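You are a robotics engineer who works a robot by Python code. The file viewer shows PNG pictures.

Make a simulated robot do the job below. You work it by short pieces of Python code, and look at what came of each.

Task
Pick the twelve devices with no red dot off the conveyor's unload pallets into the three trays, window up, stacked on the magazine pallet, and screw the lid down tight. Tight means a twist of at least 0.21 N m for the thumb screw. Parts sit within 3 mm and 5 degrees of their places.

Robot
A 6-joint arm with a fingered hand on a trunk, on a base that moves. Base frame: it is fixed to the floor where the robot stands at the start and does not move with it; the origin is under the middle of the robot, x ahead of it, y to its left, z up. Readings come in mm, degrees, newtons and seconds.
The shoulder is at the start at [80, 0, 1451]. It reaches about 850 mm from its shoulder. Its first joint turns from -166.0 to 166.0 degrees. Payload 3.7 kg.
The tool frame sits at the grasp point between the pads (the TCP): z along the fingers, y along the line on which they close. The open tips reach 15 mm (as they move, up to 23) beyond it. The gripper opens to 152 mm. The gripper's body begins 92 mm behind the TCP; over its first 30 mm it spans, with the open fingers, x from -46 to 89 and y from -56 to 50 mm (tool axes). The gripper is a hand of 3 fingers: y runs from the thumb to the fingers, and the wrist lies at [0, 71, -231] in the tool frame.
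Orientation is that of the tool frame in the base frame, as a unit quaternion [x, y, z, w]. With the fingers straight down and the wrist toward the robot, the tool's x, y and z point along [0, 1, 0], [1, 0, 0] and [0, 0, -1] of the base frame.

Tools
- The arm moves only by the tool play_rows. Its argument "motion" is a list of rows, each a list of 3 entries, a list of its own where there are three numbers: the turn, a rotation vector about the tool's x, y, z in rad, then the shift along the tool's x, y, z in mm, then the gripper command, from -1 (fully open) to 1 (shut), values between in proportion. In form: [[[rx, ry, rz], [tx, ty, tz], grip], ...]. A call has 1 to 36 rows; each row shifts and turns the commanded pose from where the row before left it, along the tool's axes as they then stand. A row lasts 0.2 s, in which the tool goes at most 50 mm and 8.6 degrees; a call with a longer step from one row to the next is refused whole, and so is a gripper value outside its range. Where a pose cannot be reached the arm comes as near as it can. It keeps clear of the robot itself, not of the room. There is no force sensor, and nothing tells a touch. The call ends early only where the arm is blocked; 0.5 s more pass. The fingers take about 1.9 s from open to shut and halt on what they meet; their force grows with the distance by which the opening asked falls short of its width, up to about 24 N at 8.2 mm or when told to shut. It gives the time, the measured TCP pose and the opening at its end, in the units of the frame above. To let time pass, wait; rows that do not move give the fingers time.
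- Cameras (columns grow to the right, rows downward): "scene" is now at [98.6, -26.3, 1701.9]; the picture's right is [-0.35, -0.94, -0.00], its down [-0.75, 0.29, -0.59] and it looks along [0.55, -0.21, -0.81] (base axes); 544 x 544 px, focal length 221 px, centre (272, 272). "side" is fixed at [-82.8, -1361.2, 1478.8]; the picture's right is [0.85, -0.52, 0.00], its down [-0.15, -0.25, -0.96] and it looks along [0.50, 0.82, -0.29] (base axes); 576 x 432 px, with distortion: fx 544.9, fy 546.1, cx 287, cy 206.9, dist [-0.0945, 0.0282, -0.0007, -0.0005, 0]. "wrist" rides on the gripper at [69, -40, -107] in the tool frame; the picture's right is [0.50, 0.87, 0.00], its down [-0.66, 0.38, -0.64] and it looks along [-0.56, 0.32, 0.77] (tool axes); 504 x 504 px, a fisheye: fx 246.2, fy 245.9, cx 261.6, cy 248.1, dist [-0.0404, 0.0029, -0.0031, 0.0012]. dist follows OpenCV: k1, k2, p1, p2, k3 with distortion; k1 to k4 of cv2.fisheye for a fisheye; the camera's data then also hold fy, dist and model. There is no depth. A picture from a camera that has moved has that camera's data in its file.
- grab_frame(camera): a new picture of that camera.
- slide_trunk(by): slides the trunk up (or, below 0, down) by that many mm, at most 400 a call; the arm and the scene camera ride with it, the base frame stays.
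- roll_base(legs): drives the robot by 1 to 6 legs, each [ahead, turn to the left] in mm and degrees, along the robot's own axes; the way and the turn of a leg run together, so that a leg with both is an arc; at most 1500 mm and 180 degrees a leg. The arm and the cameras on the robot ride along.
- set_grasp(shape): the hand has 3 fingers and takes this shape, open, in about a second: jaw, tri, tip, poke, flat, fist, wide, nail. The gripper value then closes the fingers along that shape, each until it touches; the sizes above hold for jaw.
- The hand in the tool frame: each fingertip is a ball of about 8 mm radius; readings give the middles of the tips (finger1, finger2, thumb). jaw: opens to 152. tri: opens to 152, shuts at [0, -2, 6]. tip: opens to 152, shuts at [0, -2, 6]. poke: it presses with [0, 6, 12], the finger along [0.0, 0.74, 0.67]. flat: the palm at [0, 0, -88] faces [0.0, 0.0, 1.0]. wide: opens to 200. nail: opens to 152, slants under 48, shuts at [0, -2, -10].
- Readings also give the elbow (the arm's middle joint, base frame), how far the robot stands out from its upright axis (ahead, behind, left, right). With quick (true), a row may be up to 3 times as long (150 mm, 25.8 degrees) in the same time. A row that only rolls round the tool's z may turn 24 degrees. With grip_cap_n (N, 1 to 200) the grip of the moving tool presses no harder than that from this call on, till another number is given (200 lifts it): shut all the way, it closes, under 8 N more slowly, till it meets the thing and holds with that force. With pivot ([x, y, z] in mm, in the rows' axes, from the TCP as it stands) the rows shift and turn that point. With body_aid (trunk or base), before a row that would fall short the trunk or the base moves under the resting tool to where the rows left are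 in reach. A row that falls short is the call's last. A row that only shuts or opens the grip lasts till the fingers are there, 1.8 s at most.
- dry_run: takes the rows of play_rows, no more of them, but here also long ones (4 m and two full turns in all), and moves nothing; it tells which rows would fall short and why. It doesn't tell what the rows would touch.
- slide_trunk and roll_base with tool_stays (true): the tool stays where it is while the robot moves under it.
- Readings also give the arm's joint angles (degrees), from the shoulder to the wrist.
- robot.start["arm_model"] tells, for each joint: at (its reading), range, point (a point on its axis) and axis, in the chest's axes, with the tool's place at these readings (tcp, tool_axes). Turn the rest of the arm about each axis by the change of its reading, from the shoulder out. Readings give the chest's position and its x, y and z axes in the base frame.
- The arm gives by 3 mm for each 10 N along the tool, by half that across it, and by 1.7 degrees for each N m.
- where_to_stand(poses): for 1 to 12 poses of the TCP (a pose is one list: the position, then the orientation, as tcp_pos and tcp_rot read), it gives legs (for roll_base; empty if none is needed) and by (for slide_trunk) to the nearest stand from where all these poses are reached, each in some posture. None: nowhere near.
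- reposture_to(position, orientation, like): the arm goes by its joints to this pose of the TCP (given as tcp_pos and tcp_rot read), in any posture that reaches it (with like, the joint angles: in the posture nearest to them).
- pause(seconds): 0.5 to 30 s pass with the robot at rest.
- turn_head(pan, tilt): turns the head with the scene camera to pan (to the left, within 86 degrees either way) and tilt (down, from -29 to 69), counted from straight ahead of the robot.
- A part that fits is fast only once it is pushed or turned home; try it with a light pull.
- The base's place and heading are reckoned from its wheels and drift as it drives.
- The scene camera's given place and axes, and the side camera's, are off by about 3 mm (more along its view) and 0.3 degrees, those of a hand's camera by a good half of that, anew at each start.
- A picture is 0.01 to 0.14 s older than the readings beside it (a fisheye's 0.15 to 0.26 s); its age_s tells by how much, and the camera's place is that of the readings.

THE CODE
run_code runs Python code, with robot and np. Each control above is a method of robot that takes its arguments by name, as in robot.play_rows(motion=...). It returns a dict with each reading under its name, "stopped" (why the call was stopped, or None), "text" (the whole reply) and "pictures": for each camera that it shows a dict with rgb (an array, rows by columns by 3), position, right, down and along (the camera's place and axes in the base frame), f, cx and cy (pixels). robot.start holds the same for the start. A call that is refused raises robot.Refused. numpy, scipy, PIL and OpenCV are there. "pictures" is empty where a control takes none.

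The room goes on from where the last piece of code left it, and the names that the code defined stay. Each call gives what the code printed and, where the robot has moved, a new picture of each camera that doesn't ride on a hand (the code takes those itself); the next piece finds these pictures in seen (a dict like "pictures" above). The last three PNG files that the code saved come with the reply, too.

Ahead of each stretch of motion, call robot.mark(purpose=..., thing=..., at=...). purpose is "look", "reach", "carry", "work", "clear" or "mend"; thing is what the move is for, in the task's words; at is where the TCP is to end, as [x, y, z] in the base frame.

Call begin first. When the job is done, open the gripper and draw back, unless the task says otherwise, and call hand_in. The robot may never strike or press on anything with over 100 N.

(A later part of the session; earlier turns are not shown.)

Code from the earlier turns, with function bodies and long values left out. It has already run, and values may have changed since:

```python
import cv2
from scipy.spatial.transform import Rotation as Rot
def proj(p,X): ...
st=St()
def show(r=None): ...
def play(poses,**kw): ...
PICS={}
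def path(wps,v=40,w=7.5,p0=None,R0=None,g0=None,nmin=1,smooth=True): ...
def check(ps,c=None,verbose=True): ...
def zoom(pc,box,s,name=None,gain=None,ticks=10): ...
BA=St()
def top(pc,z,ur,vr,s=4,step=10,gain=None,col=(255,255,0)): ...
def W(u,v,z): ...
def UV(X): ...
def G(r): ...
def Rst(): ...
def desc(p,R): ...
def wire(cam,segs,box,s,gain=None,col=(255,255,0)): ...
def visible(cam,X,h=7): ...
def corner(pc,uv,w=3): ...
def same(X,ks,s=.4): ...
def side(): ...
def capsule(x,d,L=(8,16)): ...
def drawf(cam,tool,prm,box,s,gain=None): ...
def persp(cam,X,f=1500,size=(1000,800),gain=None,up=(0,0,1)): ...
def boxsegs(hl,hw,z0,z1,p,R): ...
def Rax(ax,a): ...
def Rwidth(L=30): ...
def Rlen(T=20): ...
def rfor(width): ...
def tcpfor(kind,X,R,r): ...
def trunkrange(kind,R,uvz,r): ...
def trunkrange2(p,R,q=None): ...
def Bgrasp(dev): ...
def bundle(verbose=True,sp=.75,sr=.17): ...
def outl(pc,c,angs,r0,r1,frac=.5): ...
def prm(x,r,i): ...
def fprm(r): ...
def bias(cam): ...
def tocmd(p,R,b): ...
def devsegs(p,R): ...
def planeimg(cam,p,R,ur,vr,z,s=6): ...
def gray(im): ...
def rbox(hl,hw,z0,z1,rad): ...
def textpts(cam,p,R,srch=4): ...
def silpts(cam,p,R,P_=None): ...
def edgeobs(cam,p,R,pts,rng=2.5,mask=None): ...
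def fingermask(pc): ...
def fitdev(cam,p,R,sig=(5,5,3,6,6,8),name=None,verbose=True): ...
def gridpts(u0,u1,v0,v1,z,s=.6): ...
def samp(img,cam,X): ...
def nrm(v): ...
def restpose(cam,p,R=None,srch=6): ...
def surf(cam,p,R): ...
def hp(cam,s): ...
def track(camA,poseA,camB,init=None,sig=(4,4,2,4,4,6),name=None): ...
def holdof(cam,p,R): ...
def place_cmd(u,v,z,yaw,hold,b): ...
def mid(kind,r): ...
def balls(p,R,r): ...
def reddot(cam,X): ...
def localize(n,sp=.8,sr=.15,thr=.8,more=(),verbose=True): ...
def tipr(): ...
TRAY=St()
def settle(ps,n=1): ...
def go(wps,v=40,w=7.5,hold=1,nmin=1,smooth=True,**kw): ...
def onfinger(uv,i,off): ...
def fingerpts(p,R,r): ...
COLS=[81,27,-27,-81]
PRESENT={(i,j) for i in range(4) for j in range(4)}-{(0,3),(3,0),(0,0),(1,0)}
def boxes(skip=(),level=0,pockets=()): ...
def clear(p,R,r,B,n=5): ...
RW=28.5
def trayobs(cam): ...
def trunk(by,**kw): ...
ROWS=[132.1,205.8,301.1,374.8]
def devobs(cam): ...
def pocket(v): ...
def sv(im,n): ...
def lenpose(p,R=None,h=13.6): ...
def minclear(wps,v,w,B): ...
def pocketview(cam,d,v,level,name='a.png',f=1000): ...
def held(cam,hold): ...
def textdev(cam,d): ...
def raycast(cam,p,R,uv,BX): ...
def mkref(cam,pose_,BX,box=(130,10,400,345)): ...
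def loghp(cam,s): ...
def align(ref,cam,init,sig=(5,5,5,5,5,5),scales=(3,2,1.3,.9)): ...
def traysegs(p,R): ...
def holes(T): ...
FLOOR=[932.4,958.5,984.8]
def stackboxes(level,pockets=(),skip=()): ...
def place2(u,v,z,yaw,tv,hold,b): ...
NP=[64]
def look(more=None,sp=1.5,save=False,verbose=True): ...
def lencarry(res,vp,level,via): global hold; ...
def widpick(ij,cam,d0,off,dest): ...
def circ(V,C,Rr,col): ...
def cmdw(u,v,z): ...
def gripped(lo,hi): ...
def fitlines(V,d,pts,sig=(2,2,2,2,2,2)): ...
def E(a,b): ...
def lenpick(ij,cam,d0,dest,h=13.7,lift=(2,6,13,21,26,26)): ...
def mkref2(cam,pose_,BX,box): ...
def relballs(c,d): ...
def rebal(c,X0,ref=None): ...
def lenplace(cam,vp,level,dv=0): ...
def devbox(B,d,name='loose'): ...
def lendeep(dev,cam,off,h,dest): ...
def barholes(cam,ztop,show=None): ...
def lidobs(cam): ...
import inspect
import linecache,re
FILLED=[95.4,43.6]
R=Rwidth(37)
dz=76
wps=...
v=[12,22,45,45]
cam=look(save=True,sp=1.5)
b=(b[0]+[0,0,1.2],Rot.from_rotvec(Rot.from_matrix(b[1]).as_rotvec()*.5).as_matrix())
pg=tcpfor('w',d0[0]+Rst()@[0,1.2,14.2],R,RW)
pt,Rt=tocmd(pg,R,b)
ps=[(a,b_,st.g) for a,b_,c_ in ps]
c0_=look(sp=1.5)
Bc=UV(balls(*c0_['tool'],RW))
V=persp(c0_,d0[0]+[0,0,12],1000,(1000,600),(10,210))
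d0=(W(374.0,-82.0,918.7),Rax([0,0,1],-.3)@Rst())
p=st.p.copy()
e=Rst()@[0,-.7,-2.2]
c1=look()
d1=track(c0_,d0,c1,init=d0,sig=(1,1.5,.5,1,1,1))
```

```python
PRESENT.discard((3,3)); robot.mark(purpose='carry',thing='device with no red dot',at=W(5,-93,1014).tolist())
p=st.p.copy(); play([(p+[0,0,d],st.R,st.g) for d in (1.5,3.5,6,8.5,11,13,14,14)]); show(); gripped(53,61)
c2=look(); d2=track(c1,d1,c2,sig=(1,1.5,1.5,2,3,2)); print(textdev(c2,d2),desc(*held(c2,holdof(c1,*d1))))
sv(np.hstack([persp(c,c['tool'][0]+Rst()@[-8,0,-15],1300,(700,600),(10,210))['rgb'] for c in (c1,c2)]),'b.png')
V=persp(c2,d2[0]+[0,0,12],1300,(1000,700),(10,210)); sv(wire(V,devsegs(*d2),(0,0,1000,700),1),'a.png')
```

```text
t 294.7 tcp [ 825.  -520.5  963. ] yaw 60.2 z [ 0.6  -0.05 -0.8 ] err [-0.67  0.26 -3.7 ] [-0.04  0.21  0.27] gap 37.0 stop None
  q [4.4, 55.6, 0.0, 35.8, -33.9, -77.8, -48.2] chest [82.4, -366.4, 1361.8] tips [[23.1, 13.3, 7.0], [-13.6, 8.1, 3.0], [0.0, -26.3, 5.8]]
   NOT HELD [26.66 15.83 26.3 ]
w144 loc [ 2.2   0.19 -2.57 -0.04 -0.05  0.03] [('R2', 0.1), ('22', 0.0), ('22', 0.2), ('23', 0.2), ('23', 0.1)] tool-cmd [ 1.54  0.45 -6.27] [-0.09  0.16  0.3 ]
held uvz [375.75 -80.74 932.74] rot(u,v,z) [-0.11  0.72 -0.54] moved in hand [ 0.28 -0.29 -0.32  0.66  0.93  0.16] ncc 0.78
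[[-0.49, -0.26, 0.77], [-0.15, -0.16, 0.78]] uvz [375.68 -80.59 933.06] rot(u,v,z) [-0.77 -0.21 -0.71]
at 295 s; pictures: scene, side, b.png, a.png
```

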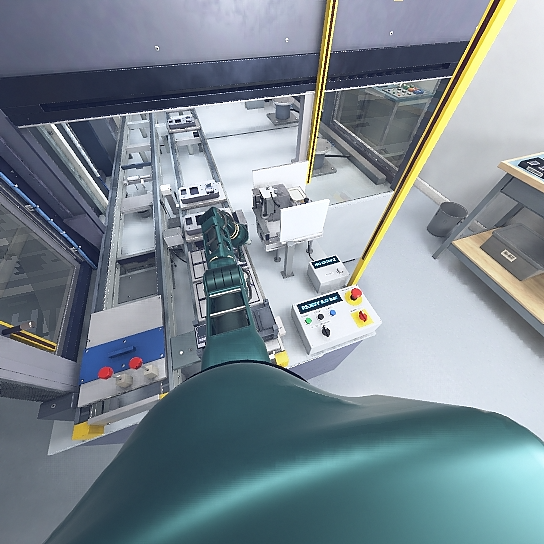

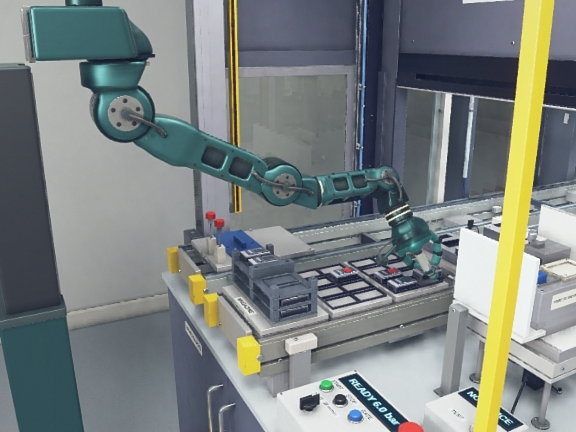

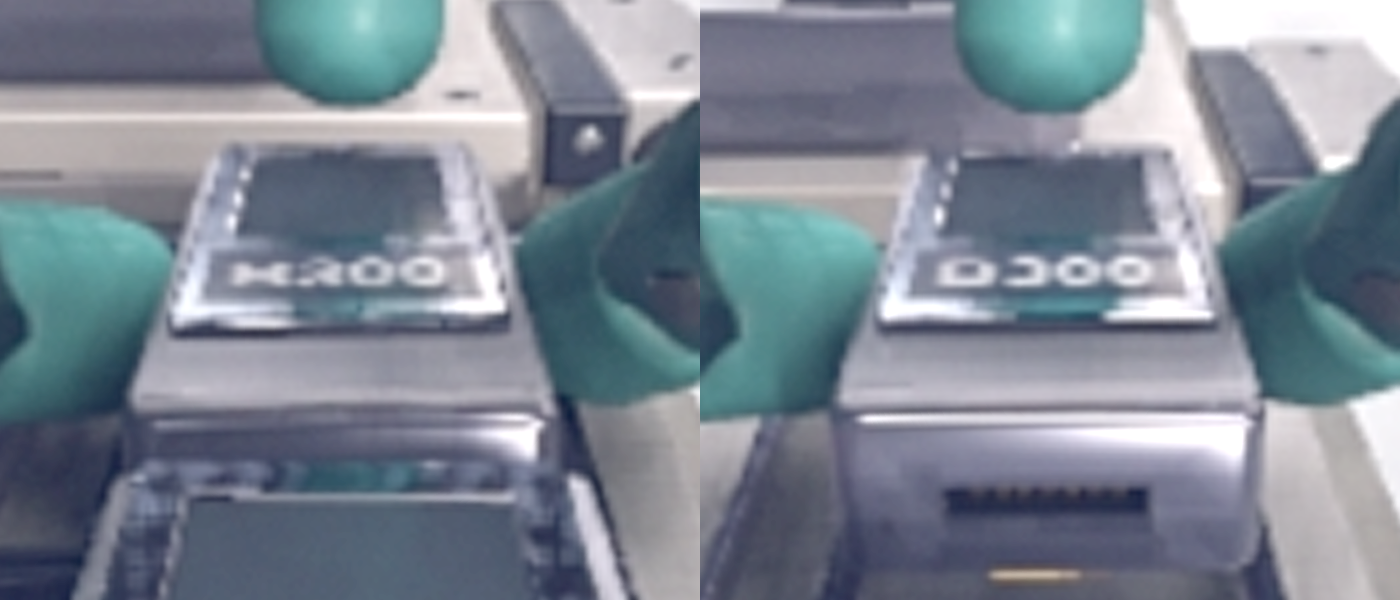

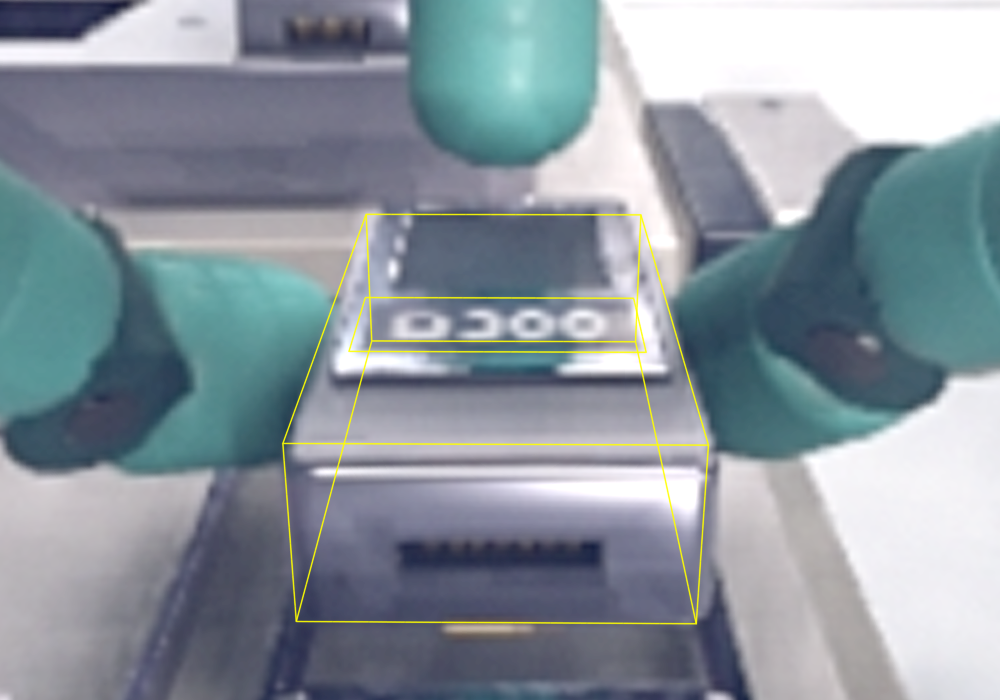

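```python
for i in list(range(34,38))+list(range(73,92)):
    n='w%d'%i
    if n in BA.cam and 'tool' in BA.cam[n]:
        c=BA.cam[n]; T=np.linalg.norm(np.array(PICS[n]['r']['fingertips'])[:,:2],axis=1); print(n,UV(c['tool'][0]).round(1),c['tool'][1][:,2].round(2),PICS[n]['r']['finger_gap'],T.round(1),UV(balls(*c['tool'],RW))[[0,2]].mean(0).round(1))
```

```text
w34 [381.9  30.5 947.9] [ 0.57 -0.06 -0.82] 49.8 [30.7 32.1 33.2] [374.   30.4 932.1]
w35 [382.1  29.4 945.8] [ 0.57 -0.06 -0.82] 42.3 [26.8 21.1 29.7] [374.1  29.3 930. ]
w36 [382.2  29.7 973.1] [ 0.57 -0.06 -0.82] 41.6 [26.8 21.1 29.7] [374.2  29.6 957.2]
w37 [  3.3 -96.3 968.9] [ 0.59 -0.08 -0.81] 41.5 [26.8 21.1 29.7] [ -4.2 -96.1 952.8]
w73 [381.1 -25.6 946.8] [ 0.57 -0.06 -0.82] 39.5 [28.2 19.8 28.1] [373.2 -25.6 931. ]
w74 [380.3 -22.6 974.6] [ 0.57 -0.05 -0.82] 32.2 [22.9 23.4 22.1] [372.5 -22.7 958.7]
w75 [383.  -23.3 949.3] [ 0.57 -0.06 -0.82] 49.1 [31.9 34.1 33.8] [375.1 -23.3 933.4]
w76 [383.  -27.4 947. ] [ 0.57 -0.06 -0.82] 41.5 [29.6 25.3 29. ] [375.2 -27.3 931.1]
w77 [382.7 -25.  947.7] [ 0.57 -0.06 -0.82] 47.5 [30.2 29.9 32. ] [374.8 -25.  931.8]
w78 [382.9 -25.8 946.1] [ 0.57 -0.06 -0.82] 40.0 [27.9 18.7 28.2] [375.  -25.8 930.2]
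w79 [382.4 -26.4 946. ] [ 0.57 -0.06 -0.82] 39.7 [27.9 23.3 29. ] [374.6 -26.4 930.1]
w80 [382.4 -26.4 945.9] [ 0.57 -0.06 -0.82] 37.8 [27.9 17.1 27.8] [374.5 -26.4 930. ]
w81 [382.5 -26.7 950. ] [ 0.57 -0.06 -0.82] 38.1 [26.5 18.7 29.6] [374.6 -26.7 934.1]
w82 [383.3 -25.5 972. ] [ 0.57 -0.05 -0.82] 38.6 [26.5 21.1 29.5] [375.4 -25.6 956.1]
w83 [  3.6 -94.6 995.4] [ 0.58 -0.06 -0.81] 25.4 [21.3 22.1 21. ] [ -4.1 -95.  979.4]
w84 [382.8   2.9 975. ] [ 0.61 -0.05 -0.79] 50.6 [34.8 34.4 34.2] [375.7   2.9 958.7]
w85 [383.1   1.2 949.4] [ 0.62 -0.05 -0.79] 50.6 [34.8 34.4 34.2] [376.1   1.1 933.1]
w86 [382.4   1.7 947.6] [ 0.62 -0.05 -0.79] 36.9 [28.9 18.5 26.7] [375.4   1.6 931.3]
w87 [383.    1.8 968.7] [ 0.62 -0.05 -0.79] 36.8 [28.9 18.5 26.7] [376.    1.8 952.4]
w88 [ 10.9 -96.  988.6] [ 0.61 -0.06 -0.79] 36.8 [27.5 18.5 26.7] [  3.8 -95.8 972.4]
w89 [  5.5 -96.2 987.7] [ 0.61 -0.06 -0.79] 36.8 [27.5 18.5 27. ] [ -1.7 -96.  971.5]
w90 [  5.9 -96.  987.6] [ 0.61 -0.06 -0.79] 49.0 [32.3 31.9 33.4] [ -1.2 -95.8 971.3]
w91 [204.7 -64.5 970.8] [ 0.03  0.43 -0.9 ] 80.2 [48.1 48.8 48.4] [204.7 -74.9 956.5]
at 295 s; pictures: none, as the robot has not moved
```

```python
def hv(n):
    c=BA.cam[n]; p,R=c['tool']; V=persp(c,p+R@mid('w',RW),1300,(640,520),(10,210)); im=V['rgb'].copy(); cv2.putText(im,n,(10,30),0,1,(255,255,0),2); return im
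sv(np.vstack([np.hstack([hv('w36'),hv('w82')]),np.hstack([hv('w87'),hv('w144')])]),'a.png')
```

```text
at 295 s; pictures: a.png
```

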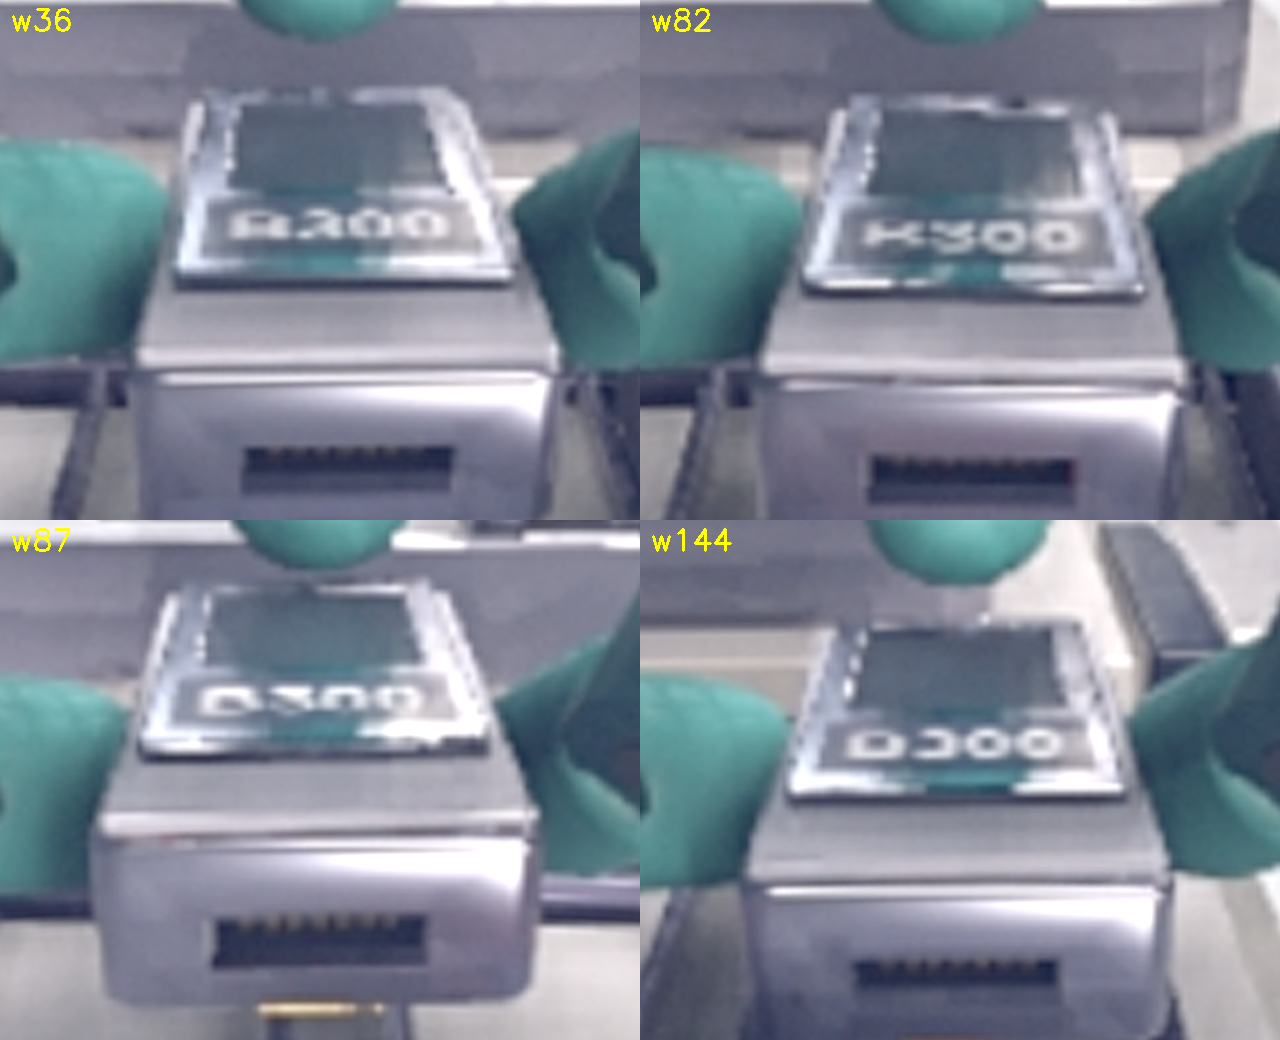

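```python
hold=holdof(c2,*d2); b=bias(c2); p=st.p.copy(); dx=W(376.5,-54,924.1)-d2[0]; print(UV(p+dx)-UV(p))
robot.mark(purpose='carry',thing='device with no red dot',at=(p+dx).tolist())
go([(p+dx*[.3,.3,0]+[0,0,-.5],None,None),(p+dx*[.92,.92,.4],None,None),(p+dx+[0,0,.2],None,None)],v=[7,9,3]); tipr()
c3=look(); d3=track(c2,d2,c3,sig=(1.5,2,1.5,2,2,2)); print(UV(balls(*c3['tool'],RW))[[0,2]].ravel())
V=persp(c3,d3[0]+[0,0,12],1100,(1000,700),(10,210)); sv(wire(V,devsegs(*d3),(0,0,1000,700),1),'a.png')
```

```text
[ 0.75 26.74 -8.64]
rows 8 maxerr 0.0 qmin [  2.  56.   0.  34. -35. -79. -48.] qmax [  4.  56.   0.  36. -34. -78. -45.] lowest elbow [ 461. -409. 1198.]
t 296.8 tcp [ 829.  -495.   954.6] yaw 60.2 z [ 0.6  -0.05 -0.8 ] err [ 0.2  -0.8  -3.67] [-0.04  0.21  0.27] gap 36.9 stop None
  q [1.7, 56.0, 0.0, 33.0, -34.7, -77.4, -44.7] chest [82.3, -366.3, 1361.8] tips [[23.1, 13.3, 7.0], [-13.6, 8.1, 3.0], [-0.5, -27.7, 6.1]]
   t 296.8 gap 36.9 r [26.66 15.83 27.7 ] z [7.  3.  6.1]
w145 loc [ 0.85  0.61 -2.5  -0.01 -0.04  0.03] [('R2', 0.1), ('22', 0.1), ('22', 0.3), ('23', 0.2), ('23', 0.1)] tool-cmd [ 1.05 -0.19 -6.17] [-0.05  0.17  0.3 ]
held uvz [376.38 -54.87 924.37] rot(u,v,z) [ 0.17  0.38 -0.84] moved in hand [ 0.24 -0.27 -0.03  0.24 -0.36 -0.3 ] ncc 0.85
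[374.23 -28.19 935.93 374.4  -82.05 935.99]
at 297 s; pictures: scene, side, a.png
```

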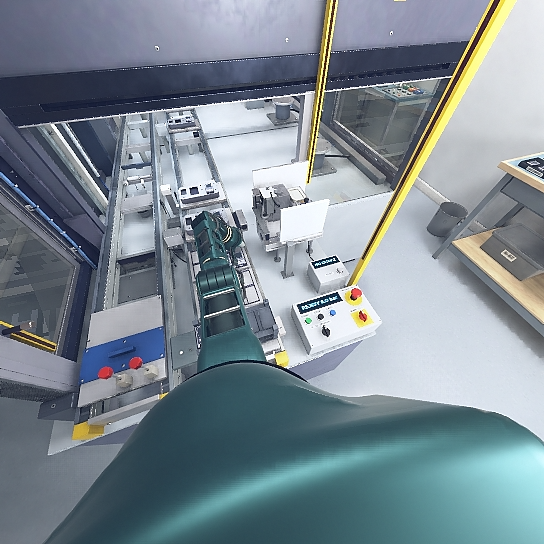

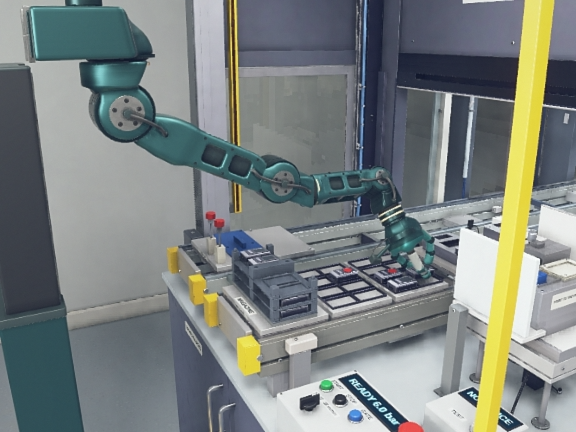

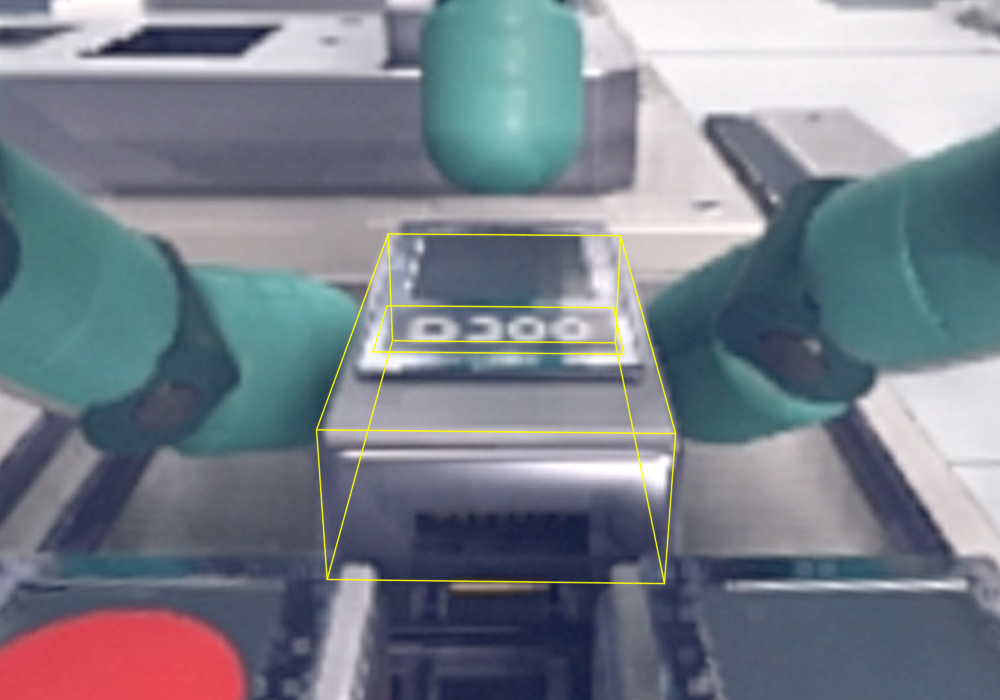

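```python
e=Rst()@[1.2,0,-4.0]; tp,tR=c3['tool']; cl=clear(tp+e,tR,[32,32,33],stackboxes(2,FILLED),3); print(cl)
if cl[0][0]>2:
    robot.mark(purpose='reach',thing='device with no red dot',at=(st.p+e).tolist())
    p=st.p.copy(); play([(p,st.R,G(32)),(p+e*.5,st.R,G(32)),(p+e,st.R,G(32)),(p+e,st.R,G(32))]); show(); tipr()
    c4=look(); d4=track(c3,d3,c4,init=d3,sig=(1.5,1.5,.7,1.5,1.5,1.5)); Bc=UV(balls(*c4['tool'],RW)); e2=UV(d4[0])+[-.7,.5,7.7]-(Bc[0]+Bc[2])/2; print(Bc[[0,2]].ravel(),e2)
    if np.abs(e2).max()<2.5:
        p=st.p+Rst()@e2; play([(p,st.R,G(21.5))]*3,grip_cap_n=6); tipr(); c1=look(); d1=track(c4,d4,c1,init=d4,sig=(1,1.5,.7,1.5,1.5,1.5)); print(UV(balls(*c1['tool'],RW))[[0,2]].ravel())
        sv(np.hstack([hv('w87'),hv('w%d'%NP[0])]),'a.png')
```

```text
[(9.2, 'win22', 0, 1.5), (9.6, 'd22', 0, 1.4), (11.1, 'win23', 2, 1.5)]
t 298.6 tcp [ 829.2 -495.7  949.4] yaw 60.2 z [ 0.6  -0.05 -0.8 ] err [-0.8  -1.39 -4.87] [-0.04  0.21  0.27] gap 47.0 stop None
  q [1.7, 57.0, 0.0, 29.9, -35.0, -75.7, -43.4] chest [82.4, -366.3, 1361.8] tips [[28.5, 16.0, 7.4], [-27.7, 16.4, 5.9], [0.2, -31.6, 6.1]]
   t 298.6 gap 47.0 r [32.68 32.19 31.6 ] z [7.4 5.9 6.1]
w146 loc [ 1.73  1.69 -0.98 -0.01 -0.02  0.03] [('R2', 0.1), ('22', 0.1), ('22', 0.3), ('23', 0.2), ('23', 0.1)] tool-cmd [ 0.93  0.3  -5.85] [-0.05  0.19  0.3 ]
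held uvz [375.88 -55.   924.43] rot(u,v,z) [ 0.2   0.49 -0.96] moved in hand [-0.47 -0.14  0.06  0.03  0.11 -0.12] ncc 0.81
[375.27 -27.71 932.25 375.44 -81.58 932.32] [-0.17  0.14 -0.15]
   t 299.6 gap 35.1 r [29.4  17.17 26.71] z [6.4 3.8 6.6]
w147 loc [ 0.86  1.23 -2.86 -0.   -0.03  0.02] [('R2', 0.1), ('22', 0.2), ('22', 0.3), ('23', 0.2), ('23', 0.1)] tool-cmd [ 1.22  0.19 -6.58] [-0.04  0.17  0.3 ]
held uvz [376.16 -52.86 924.37] rot(u,v,z) [0.65 1.41 0.7 ] moved in hand [ 0.49  2.05 -0.06  0.46  0.92  1.66] ncc 0.85
[375.4  -27.65 931.37 375.56 -81.52 931.43]
at 300 s; pictures: scene, side, a.png
```

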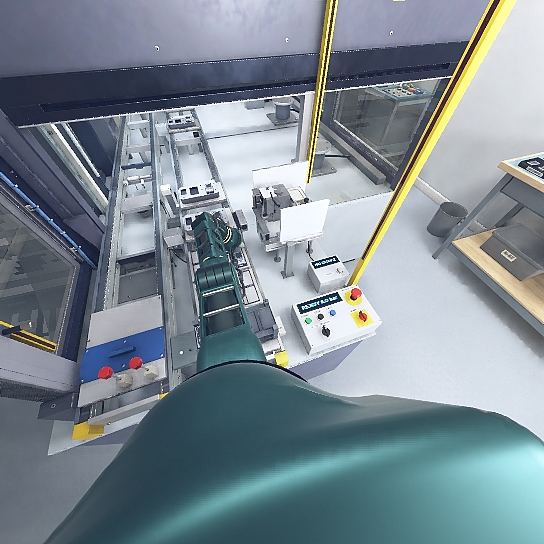

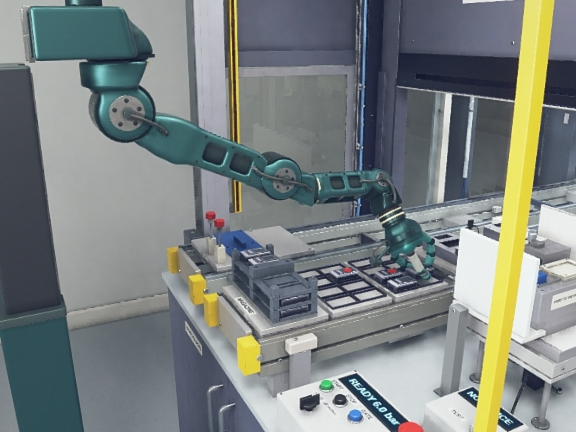

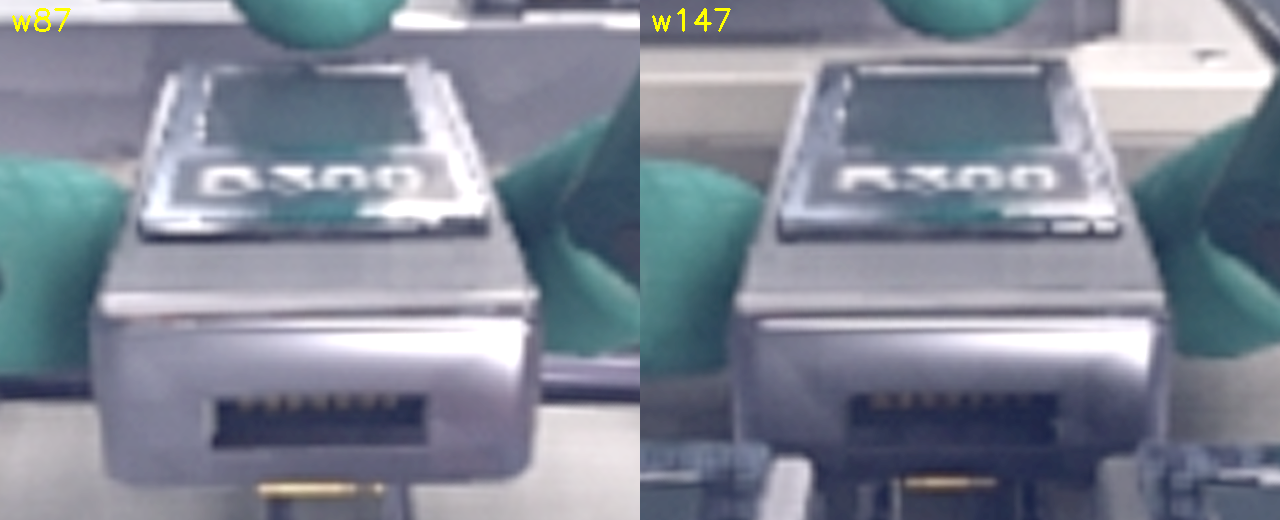

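```python
robot.mark(purpose='carry',thing='device with no red dot',at=W(5,-96,1014).tolist())
p=st.p.copy(); play([(p+[0,0,d],st.R,st.g) for d in (2,5,10,16,21,23,23)]); ok=gripped(52,61); c2=look(); d2=track(c1,d1,c2,sig=(1,1.5,1.5,2,3,2)); print(textdev(c2,d2),holdof(c2,*d2)[0])
V=persp(c2,d2[0]+[0,0,12],1300,(1000,760),(10,210)); sv(wire(V,devsegs(*d2),(0,0,1000,760),1),'a.png')
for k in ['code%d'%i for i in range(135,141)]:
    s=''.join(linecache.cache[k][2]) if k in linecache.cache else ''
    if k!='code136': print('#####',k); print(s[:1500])
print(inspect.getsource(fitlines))
```

```text
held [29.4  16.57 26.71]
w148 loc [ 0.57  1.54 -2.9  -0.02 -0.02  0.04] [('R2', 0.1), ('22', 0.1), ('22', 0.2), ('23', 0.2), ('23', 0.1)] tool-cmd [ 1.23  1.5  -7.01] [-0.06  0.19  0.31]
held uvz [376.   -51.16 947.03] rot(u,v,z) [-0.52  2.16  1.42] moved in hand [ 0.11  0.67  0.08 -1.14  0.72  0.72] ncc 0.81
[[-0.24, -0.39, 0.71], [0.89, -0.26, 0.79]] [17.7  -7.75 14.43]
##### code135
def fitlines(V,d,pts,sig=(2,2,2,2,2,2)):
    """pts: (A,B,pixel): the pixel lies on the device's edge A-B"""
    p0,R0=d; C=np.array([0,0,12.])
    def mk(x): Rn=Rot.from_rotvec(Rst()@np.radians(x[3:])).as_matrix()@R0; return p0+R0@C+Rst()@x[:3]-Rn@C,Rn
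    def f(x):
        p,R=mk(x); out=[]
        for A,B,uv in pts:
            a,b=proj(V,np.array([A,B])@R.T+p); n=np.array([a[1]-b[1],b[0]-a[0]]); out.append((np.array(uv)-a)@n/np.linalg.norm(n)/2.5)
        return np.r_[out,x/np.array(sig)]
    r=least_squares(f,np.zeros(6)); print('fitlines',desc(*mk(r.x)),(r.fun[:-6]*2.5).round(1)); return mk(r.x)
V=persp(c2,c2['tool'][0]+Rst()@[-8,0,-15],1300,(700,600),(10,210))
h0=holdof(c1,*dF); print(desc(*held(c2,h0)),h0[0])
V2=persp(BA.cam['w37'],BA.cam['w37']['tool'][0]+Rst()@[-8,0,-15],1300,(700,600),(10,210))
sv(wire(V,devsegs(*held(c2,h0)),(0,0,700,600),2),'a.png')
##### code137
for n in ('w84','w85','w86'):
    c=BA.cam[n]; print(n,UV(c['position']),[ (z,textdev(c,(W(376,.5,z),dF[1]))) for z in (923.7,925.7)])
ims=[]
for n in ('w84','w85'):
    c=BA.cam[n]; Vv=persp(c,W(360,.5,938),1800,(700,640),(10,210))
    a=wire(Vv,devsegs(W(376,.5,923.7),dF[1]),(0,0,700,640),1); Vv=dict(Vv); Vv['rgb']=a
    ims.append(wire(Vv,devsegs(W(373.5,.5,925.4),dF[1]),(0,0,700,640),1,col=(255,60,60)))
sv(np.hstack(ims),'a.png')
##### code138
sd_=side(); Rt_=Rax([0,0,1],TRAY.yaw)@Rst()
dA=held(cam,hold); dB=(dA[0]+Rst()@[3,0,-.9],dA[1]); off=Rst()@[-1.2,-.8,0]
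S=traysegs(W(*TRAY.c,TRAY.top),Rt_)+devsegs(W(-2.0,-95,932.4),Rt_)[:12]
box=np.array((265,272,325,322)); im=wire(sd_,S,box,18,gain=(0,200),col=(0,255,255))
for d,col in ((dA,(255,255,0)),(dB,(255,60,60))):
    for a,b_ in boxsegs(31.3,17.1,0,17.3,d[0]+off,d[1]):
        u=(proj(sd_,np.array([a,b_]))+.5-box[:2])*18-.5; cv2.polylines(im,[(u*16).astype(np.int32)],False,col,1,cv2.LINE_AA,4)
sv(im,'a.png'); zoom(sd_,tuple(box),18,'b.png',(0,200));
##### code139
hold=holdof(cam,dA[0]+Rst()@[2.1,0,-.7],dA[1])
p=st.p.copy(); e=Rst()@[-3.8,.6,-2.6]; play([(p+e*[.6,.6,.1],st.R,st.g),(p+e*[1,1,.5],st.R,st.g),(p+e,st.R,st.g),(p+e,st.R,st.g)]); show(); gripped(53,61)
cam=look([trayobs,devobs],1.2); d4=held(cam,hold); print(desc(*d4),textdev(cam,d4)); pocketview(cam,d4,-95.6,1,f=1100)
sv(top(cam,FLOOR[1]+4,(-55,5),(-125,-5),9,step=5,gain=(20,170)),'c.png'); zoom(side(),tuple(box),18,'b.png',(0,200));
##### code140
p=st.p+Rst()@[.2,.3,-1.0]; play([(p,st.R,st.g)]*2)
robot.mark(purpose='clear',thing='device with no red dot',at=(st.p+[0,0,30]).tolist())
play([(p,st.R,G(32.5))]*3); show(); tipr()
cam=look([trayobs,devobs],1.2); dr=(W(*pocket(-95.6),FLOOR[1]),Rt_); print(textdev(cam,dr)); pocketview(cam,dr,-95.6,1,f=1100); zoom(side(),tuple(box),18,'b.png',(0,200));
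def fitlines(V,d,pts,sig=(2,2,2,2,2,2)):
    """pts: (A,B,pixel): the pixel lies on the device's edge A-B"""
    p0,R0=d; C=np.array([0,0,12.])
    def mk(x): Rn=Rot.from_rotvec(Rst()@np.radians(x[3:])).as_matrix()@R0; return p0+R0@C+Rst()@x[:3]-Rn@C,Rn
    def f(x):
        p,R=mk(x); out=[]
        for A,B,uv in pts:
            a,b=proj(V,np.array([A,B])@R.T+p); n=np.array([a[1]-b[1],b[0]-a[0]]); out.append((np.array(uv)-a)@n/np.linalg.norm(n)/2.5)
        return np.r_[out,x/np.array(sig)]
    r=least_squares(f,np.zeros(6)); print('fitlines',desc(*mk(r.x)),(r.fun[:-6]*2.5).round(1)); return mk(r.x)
at 301 s; pictures: scene, side, a.png
```

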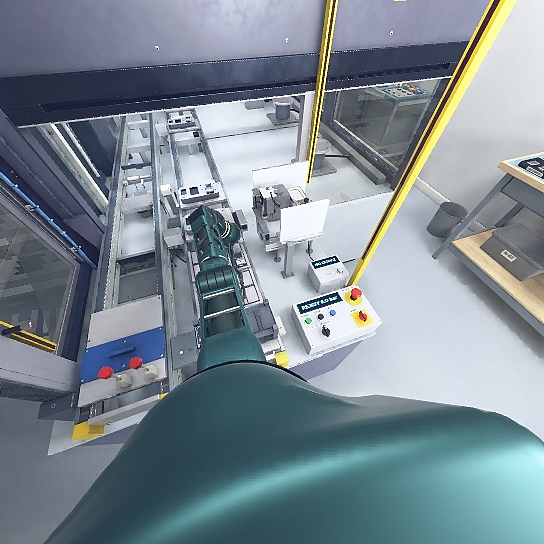

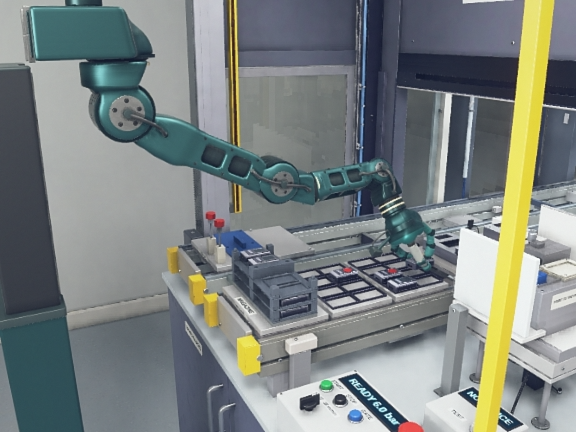

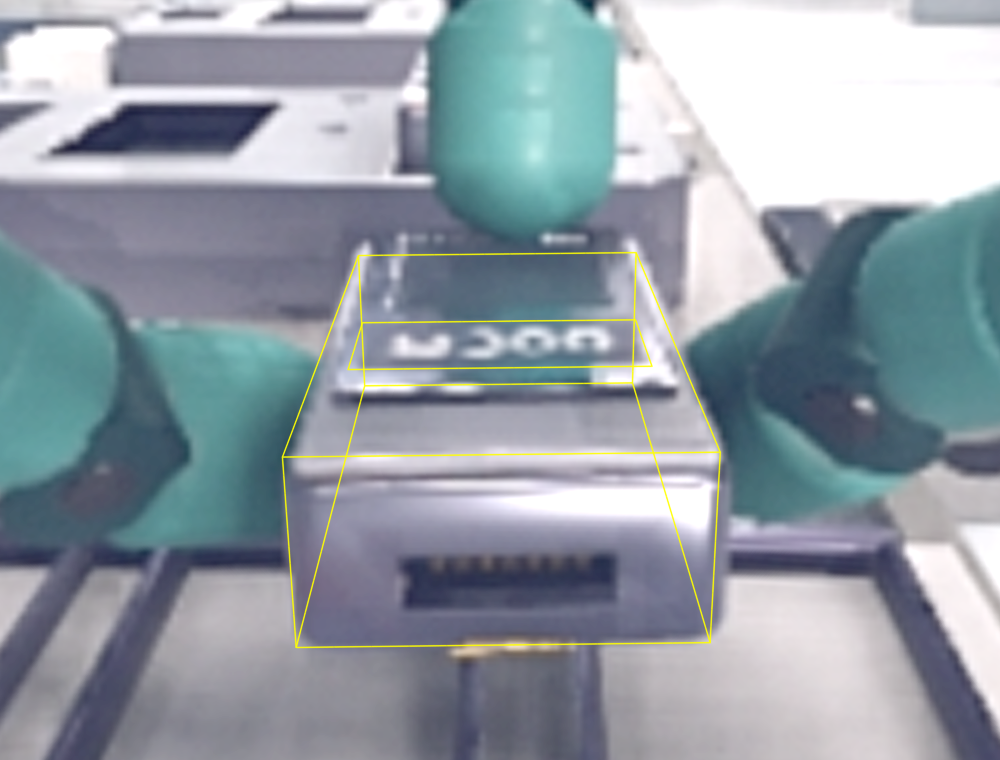

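```python
c87=BA.cam['w87']; h2=holdof(c2,*d2); d87=track(c2,d2,c87,sig=(1,1.5,1.5,2,3,2)); h87=holdof(c87,*d87)
for n in ('w88','w89'): print(n,desc(*held(BA.cam[n],h87)))
hold=holdof(c2,d2[0]+Rst()@[0,-.3,0],Rax([0,0,1],-.4)@Rax([0,1,0],-.7)@d2[1]); b=(np.array([-.3,-1.2,-1.6]),np.eye(3))
pt,Rt=place_cmd(*pocket(-95.5),FLOOR[2]+10,TRAY.yaw,hold,b); print(UV(pt),trunkrange2(pt+Rst()@[12,0,35],Rt),trunkrange2(pt,Rt))
```

```text
held uvz [375.19   2.93 945.7 ] rot(u,v,z) [-0.24  0.8   1.34] moved in hand [-1.61 -1.03  0.21  0.29 -0.12 -0.4 ] ncc 0.79
w88 uvz [  2.91 -94.58 965.71] rot(u,v,z) [ 0.    1.41 -0.14]
w89 uvz [ -2.53 -94.74 964.82] rot(u,v,z) [ 0.11  1.35 -0.22]
[   5.19  -96.43 1019.22] ((1430, [13, -6, 0, 144, -33, -112, -78], 1086), (1480, [13, -12, 0, 136, -31, -101, -71], 1138)) ((1400, [14, -9, 0, 145, -32, -111, -78], 1057), (1480, [14, -16, 0, 131, -30, -93, -67], 1142))
at 301 s; pictures: none, as the robot has not moved
```

```python
trunk(82)
if gripped(52,61):
    wps=[(pt+Rst()@[130,20,38],Rt,None),(pt+Rst()@[14,0,32],Rt,None),(pt+[0,0,14],Rt,None),(pt,Rt,None)]; v=[45,40,18,9]
    ps=path(wps,v); print(min(clear(p_,R_,[29,19,27],stackboxes(2,FILLED),1)[0] for p_,R_,g_ in ps),[UV(p_+R_@hold[0]).round().tolist() for p_,R_,g_ in ps])
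    go(wps,v); gripped(52,61); cam=look([trayobs,devobs],1.2); print(barholes(cam,TRAY.top)); d4=held(cam,hold); print(desc(*d4),textdev(cam,d4))
    pocketview(cam,d4,-95.4,2,f=900)
    sv(top(cam,FLOOR[2]+4,(-55,5),(-125,-5),9,step=5,gain=(20,170)),'b.png')
```

```text
trunk 82.0 [-803.0, 37.0]
t 302.7 tcp [ 829.6 -493.8 1054.4] yaw 60.1 z [ 0.6  -0.05 -0.8 ] err [-0.24  0.35 -4.72] [0.13 0.28 0.21] gap 34.1 stop None
  q [1.6, 55.8, 0.0, 37.8, -34.2, -81.2, -47.3] chest [83.3, -367.7, 1442.0] tips [[25.4, 14.8, 6.4], [-14.4, 8.2, 3.1], [-0.8, -26.7, 6.6]]
   held [29.4  16.57 26.71]
(8.2, 'stack', 0, 0.0) [[356.0, -55.0, 1036.0], [319.0, -58.0, 1036.0], [274.0, -62.0, 1036.0], [229.0, -65.0, 1035.0], [186.0, -69.0, 1035.0], [144.0, -73.0, 1034.0], [101.0, -78.0, 1033.0], [55.0, -86.0, 1032.0], [20.0, -93.0, 1029.0], [3.0, -94.0, 1020.0], [-1.0, -94.0, 1006.0], [-1.0, -94.0, 999.0], [-1.0, -94.0, 996.0]]
rows 14 maxerr 0.0 qmin [   2.  -14.    0.   52.  -35. -111.  -76.] qmax [ 14.  49.   0. 142. -30. -88. -51.] lowest elbow [ 160. -372. 1099.]
t 306.0 tcp [ 450.9 -501.4 1017.7] yaw 58.9 z [ 0.61 -0.07 -0.79] err [-0.31  0.48 -1.52] [ 0.04  0.23 -0.24] gap 33.7 stop None
  q [13.8, -13.6, 0.0, 138.0, -30.6, -101.0, -71.4] chest [83.0, -367.7, 1442.0] tips [[25.4, 15.4, 5.6], [-14.4, 8.2, 3.1], [-0.1, -25.5, 7.1]]
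   held [29.7  16.57 25.5 ]
w149 loc [-0.12  0.63 -1.56 -0.01 -0.05  0.14] [('R2', 0.2), ('TN', 0.1)] tool-cmd [-0.42  1.11 -3.08] [ 0.03  0.19 -0.1 ]
{'TN': array([-38.43,   0.17,   0.95])}
uvz [ -1.47 -93.19 992.94] rot(u,v,z) [ 0.01  0.19 -0.5 ] [[0.04, -0.3, 0.77], [-0.15, -0.33, 0.9]]
at 306 s; pictures: scene, side, a.png, b.png
```

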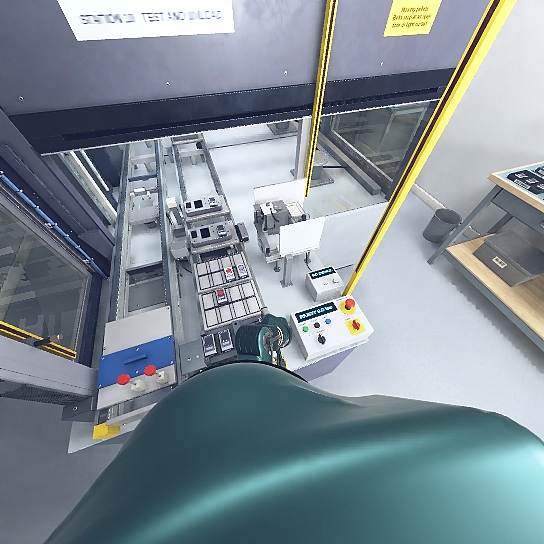

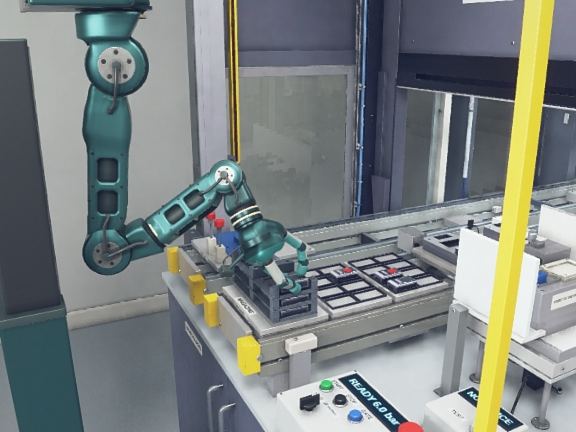

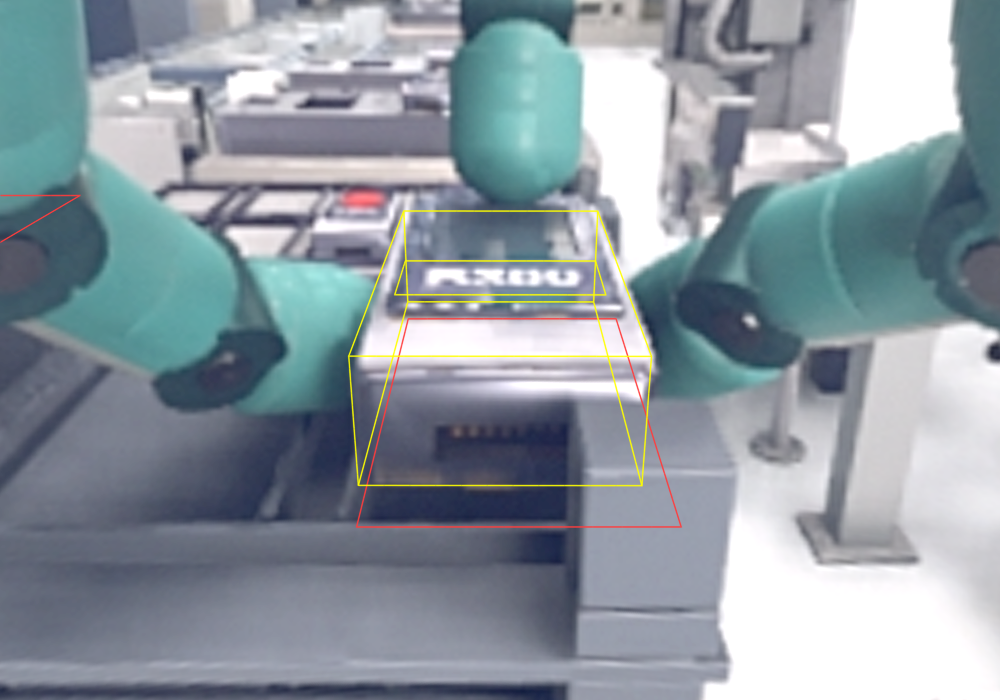

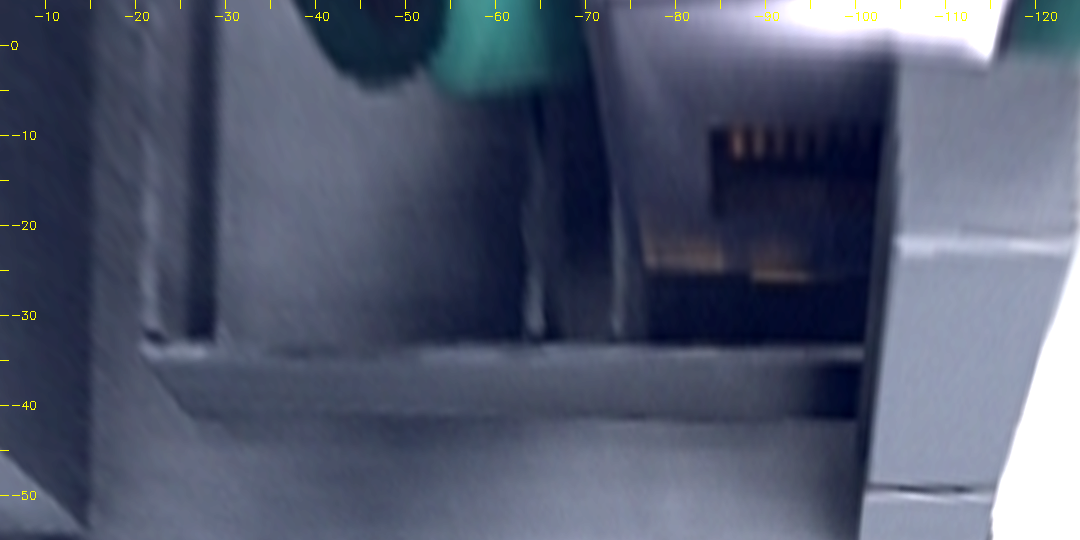

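```python
sd_=side(); Rt_=Rax([0,0,1],TRAY.yaw)@Rst(); dA=held(cam,hold); off=Rst()@[-1.2,-.8,0]
S=traysegs(W(*TRAY.c,TRAY.top),Rt_)
box=np.array((265,264,325,314)); im=wire(sd_,S,box,18,gain=(0,200),col=(0,255,255))
for a,b_ in boxsegs(31.3,17.1,0,17.3,dA[0]+off,dA[1]):
    u=(proj(sd_,np.array([a,b_]))+.5-box[:2])*18-.5; cv2.polylines(im,[(u*16).astype(np.int32)],False,(255,255,0),1,cv2.LINE_AA,4)
sv(im,'a.png'); zoom(sd_,tuple(box),18,'b.png',(0,200));
sv(np.vstack([top(BA.cam['w89'],FLOOR[1]+4,(-45,-15),(-125,-5),9,step=5,gain=(20,170)),top(cam,FLOOR[2]+4,(-45,-15),(-125,-5),9,step=5,gain=(20,170)),top(BA.cam['w90'],FLOOR[1]+4,(-45,-15),(-125,-5),9,step=5,gain=(20,170))]),'c.png')
```

```text
at 306 s; pictures: a.png, b.png, c.png
```

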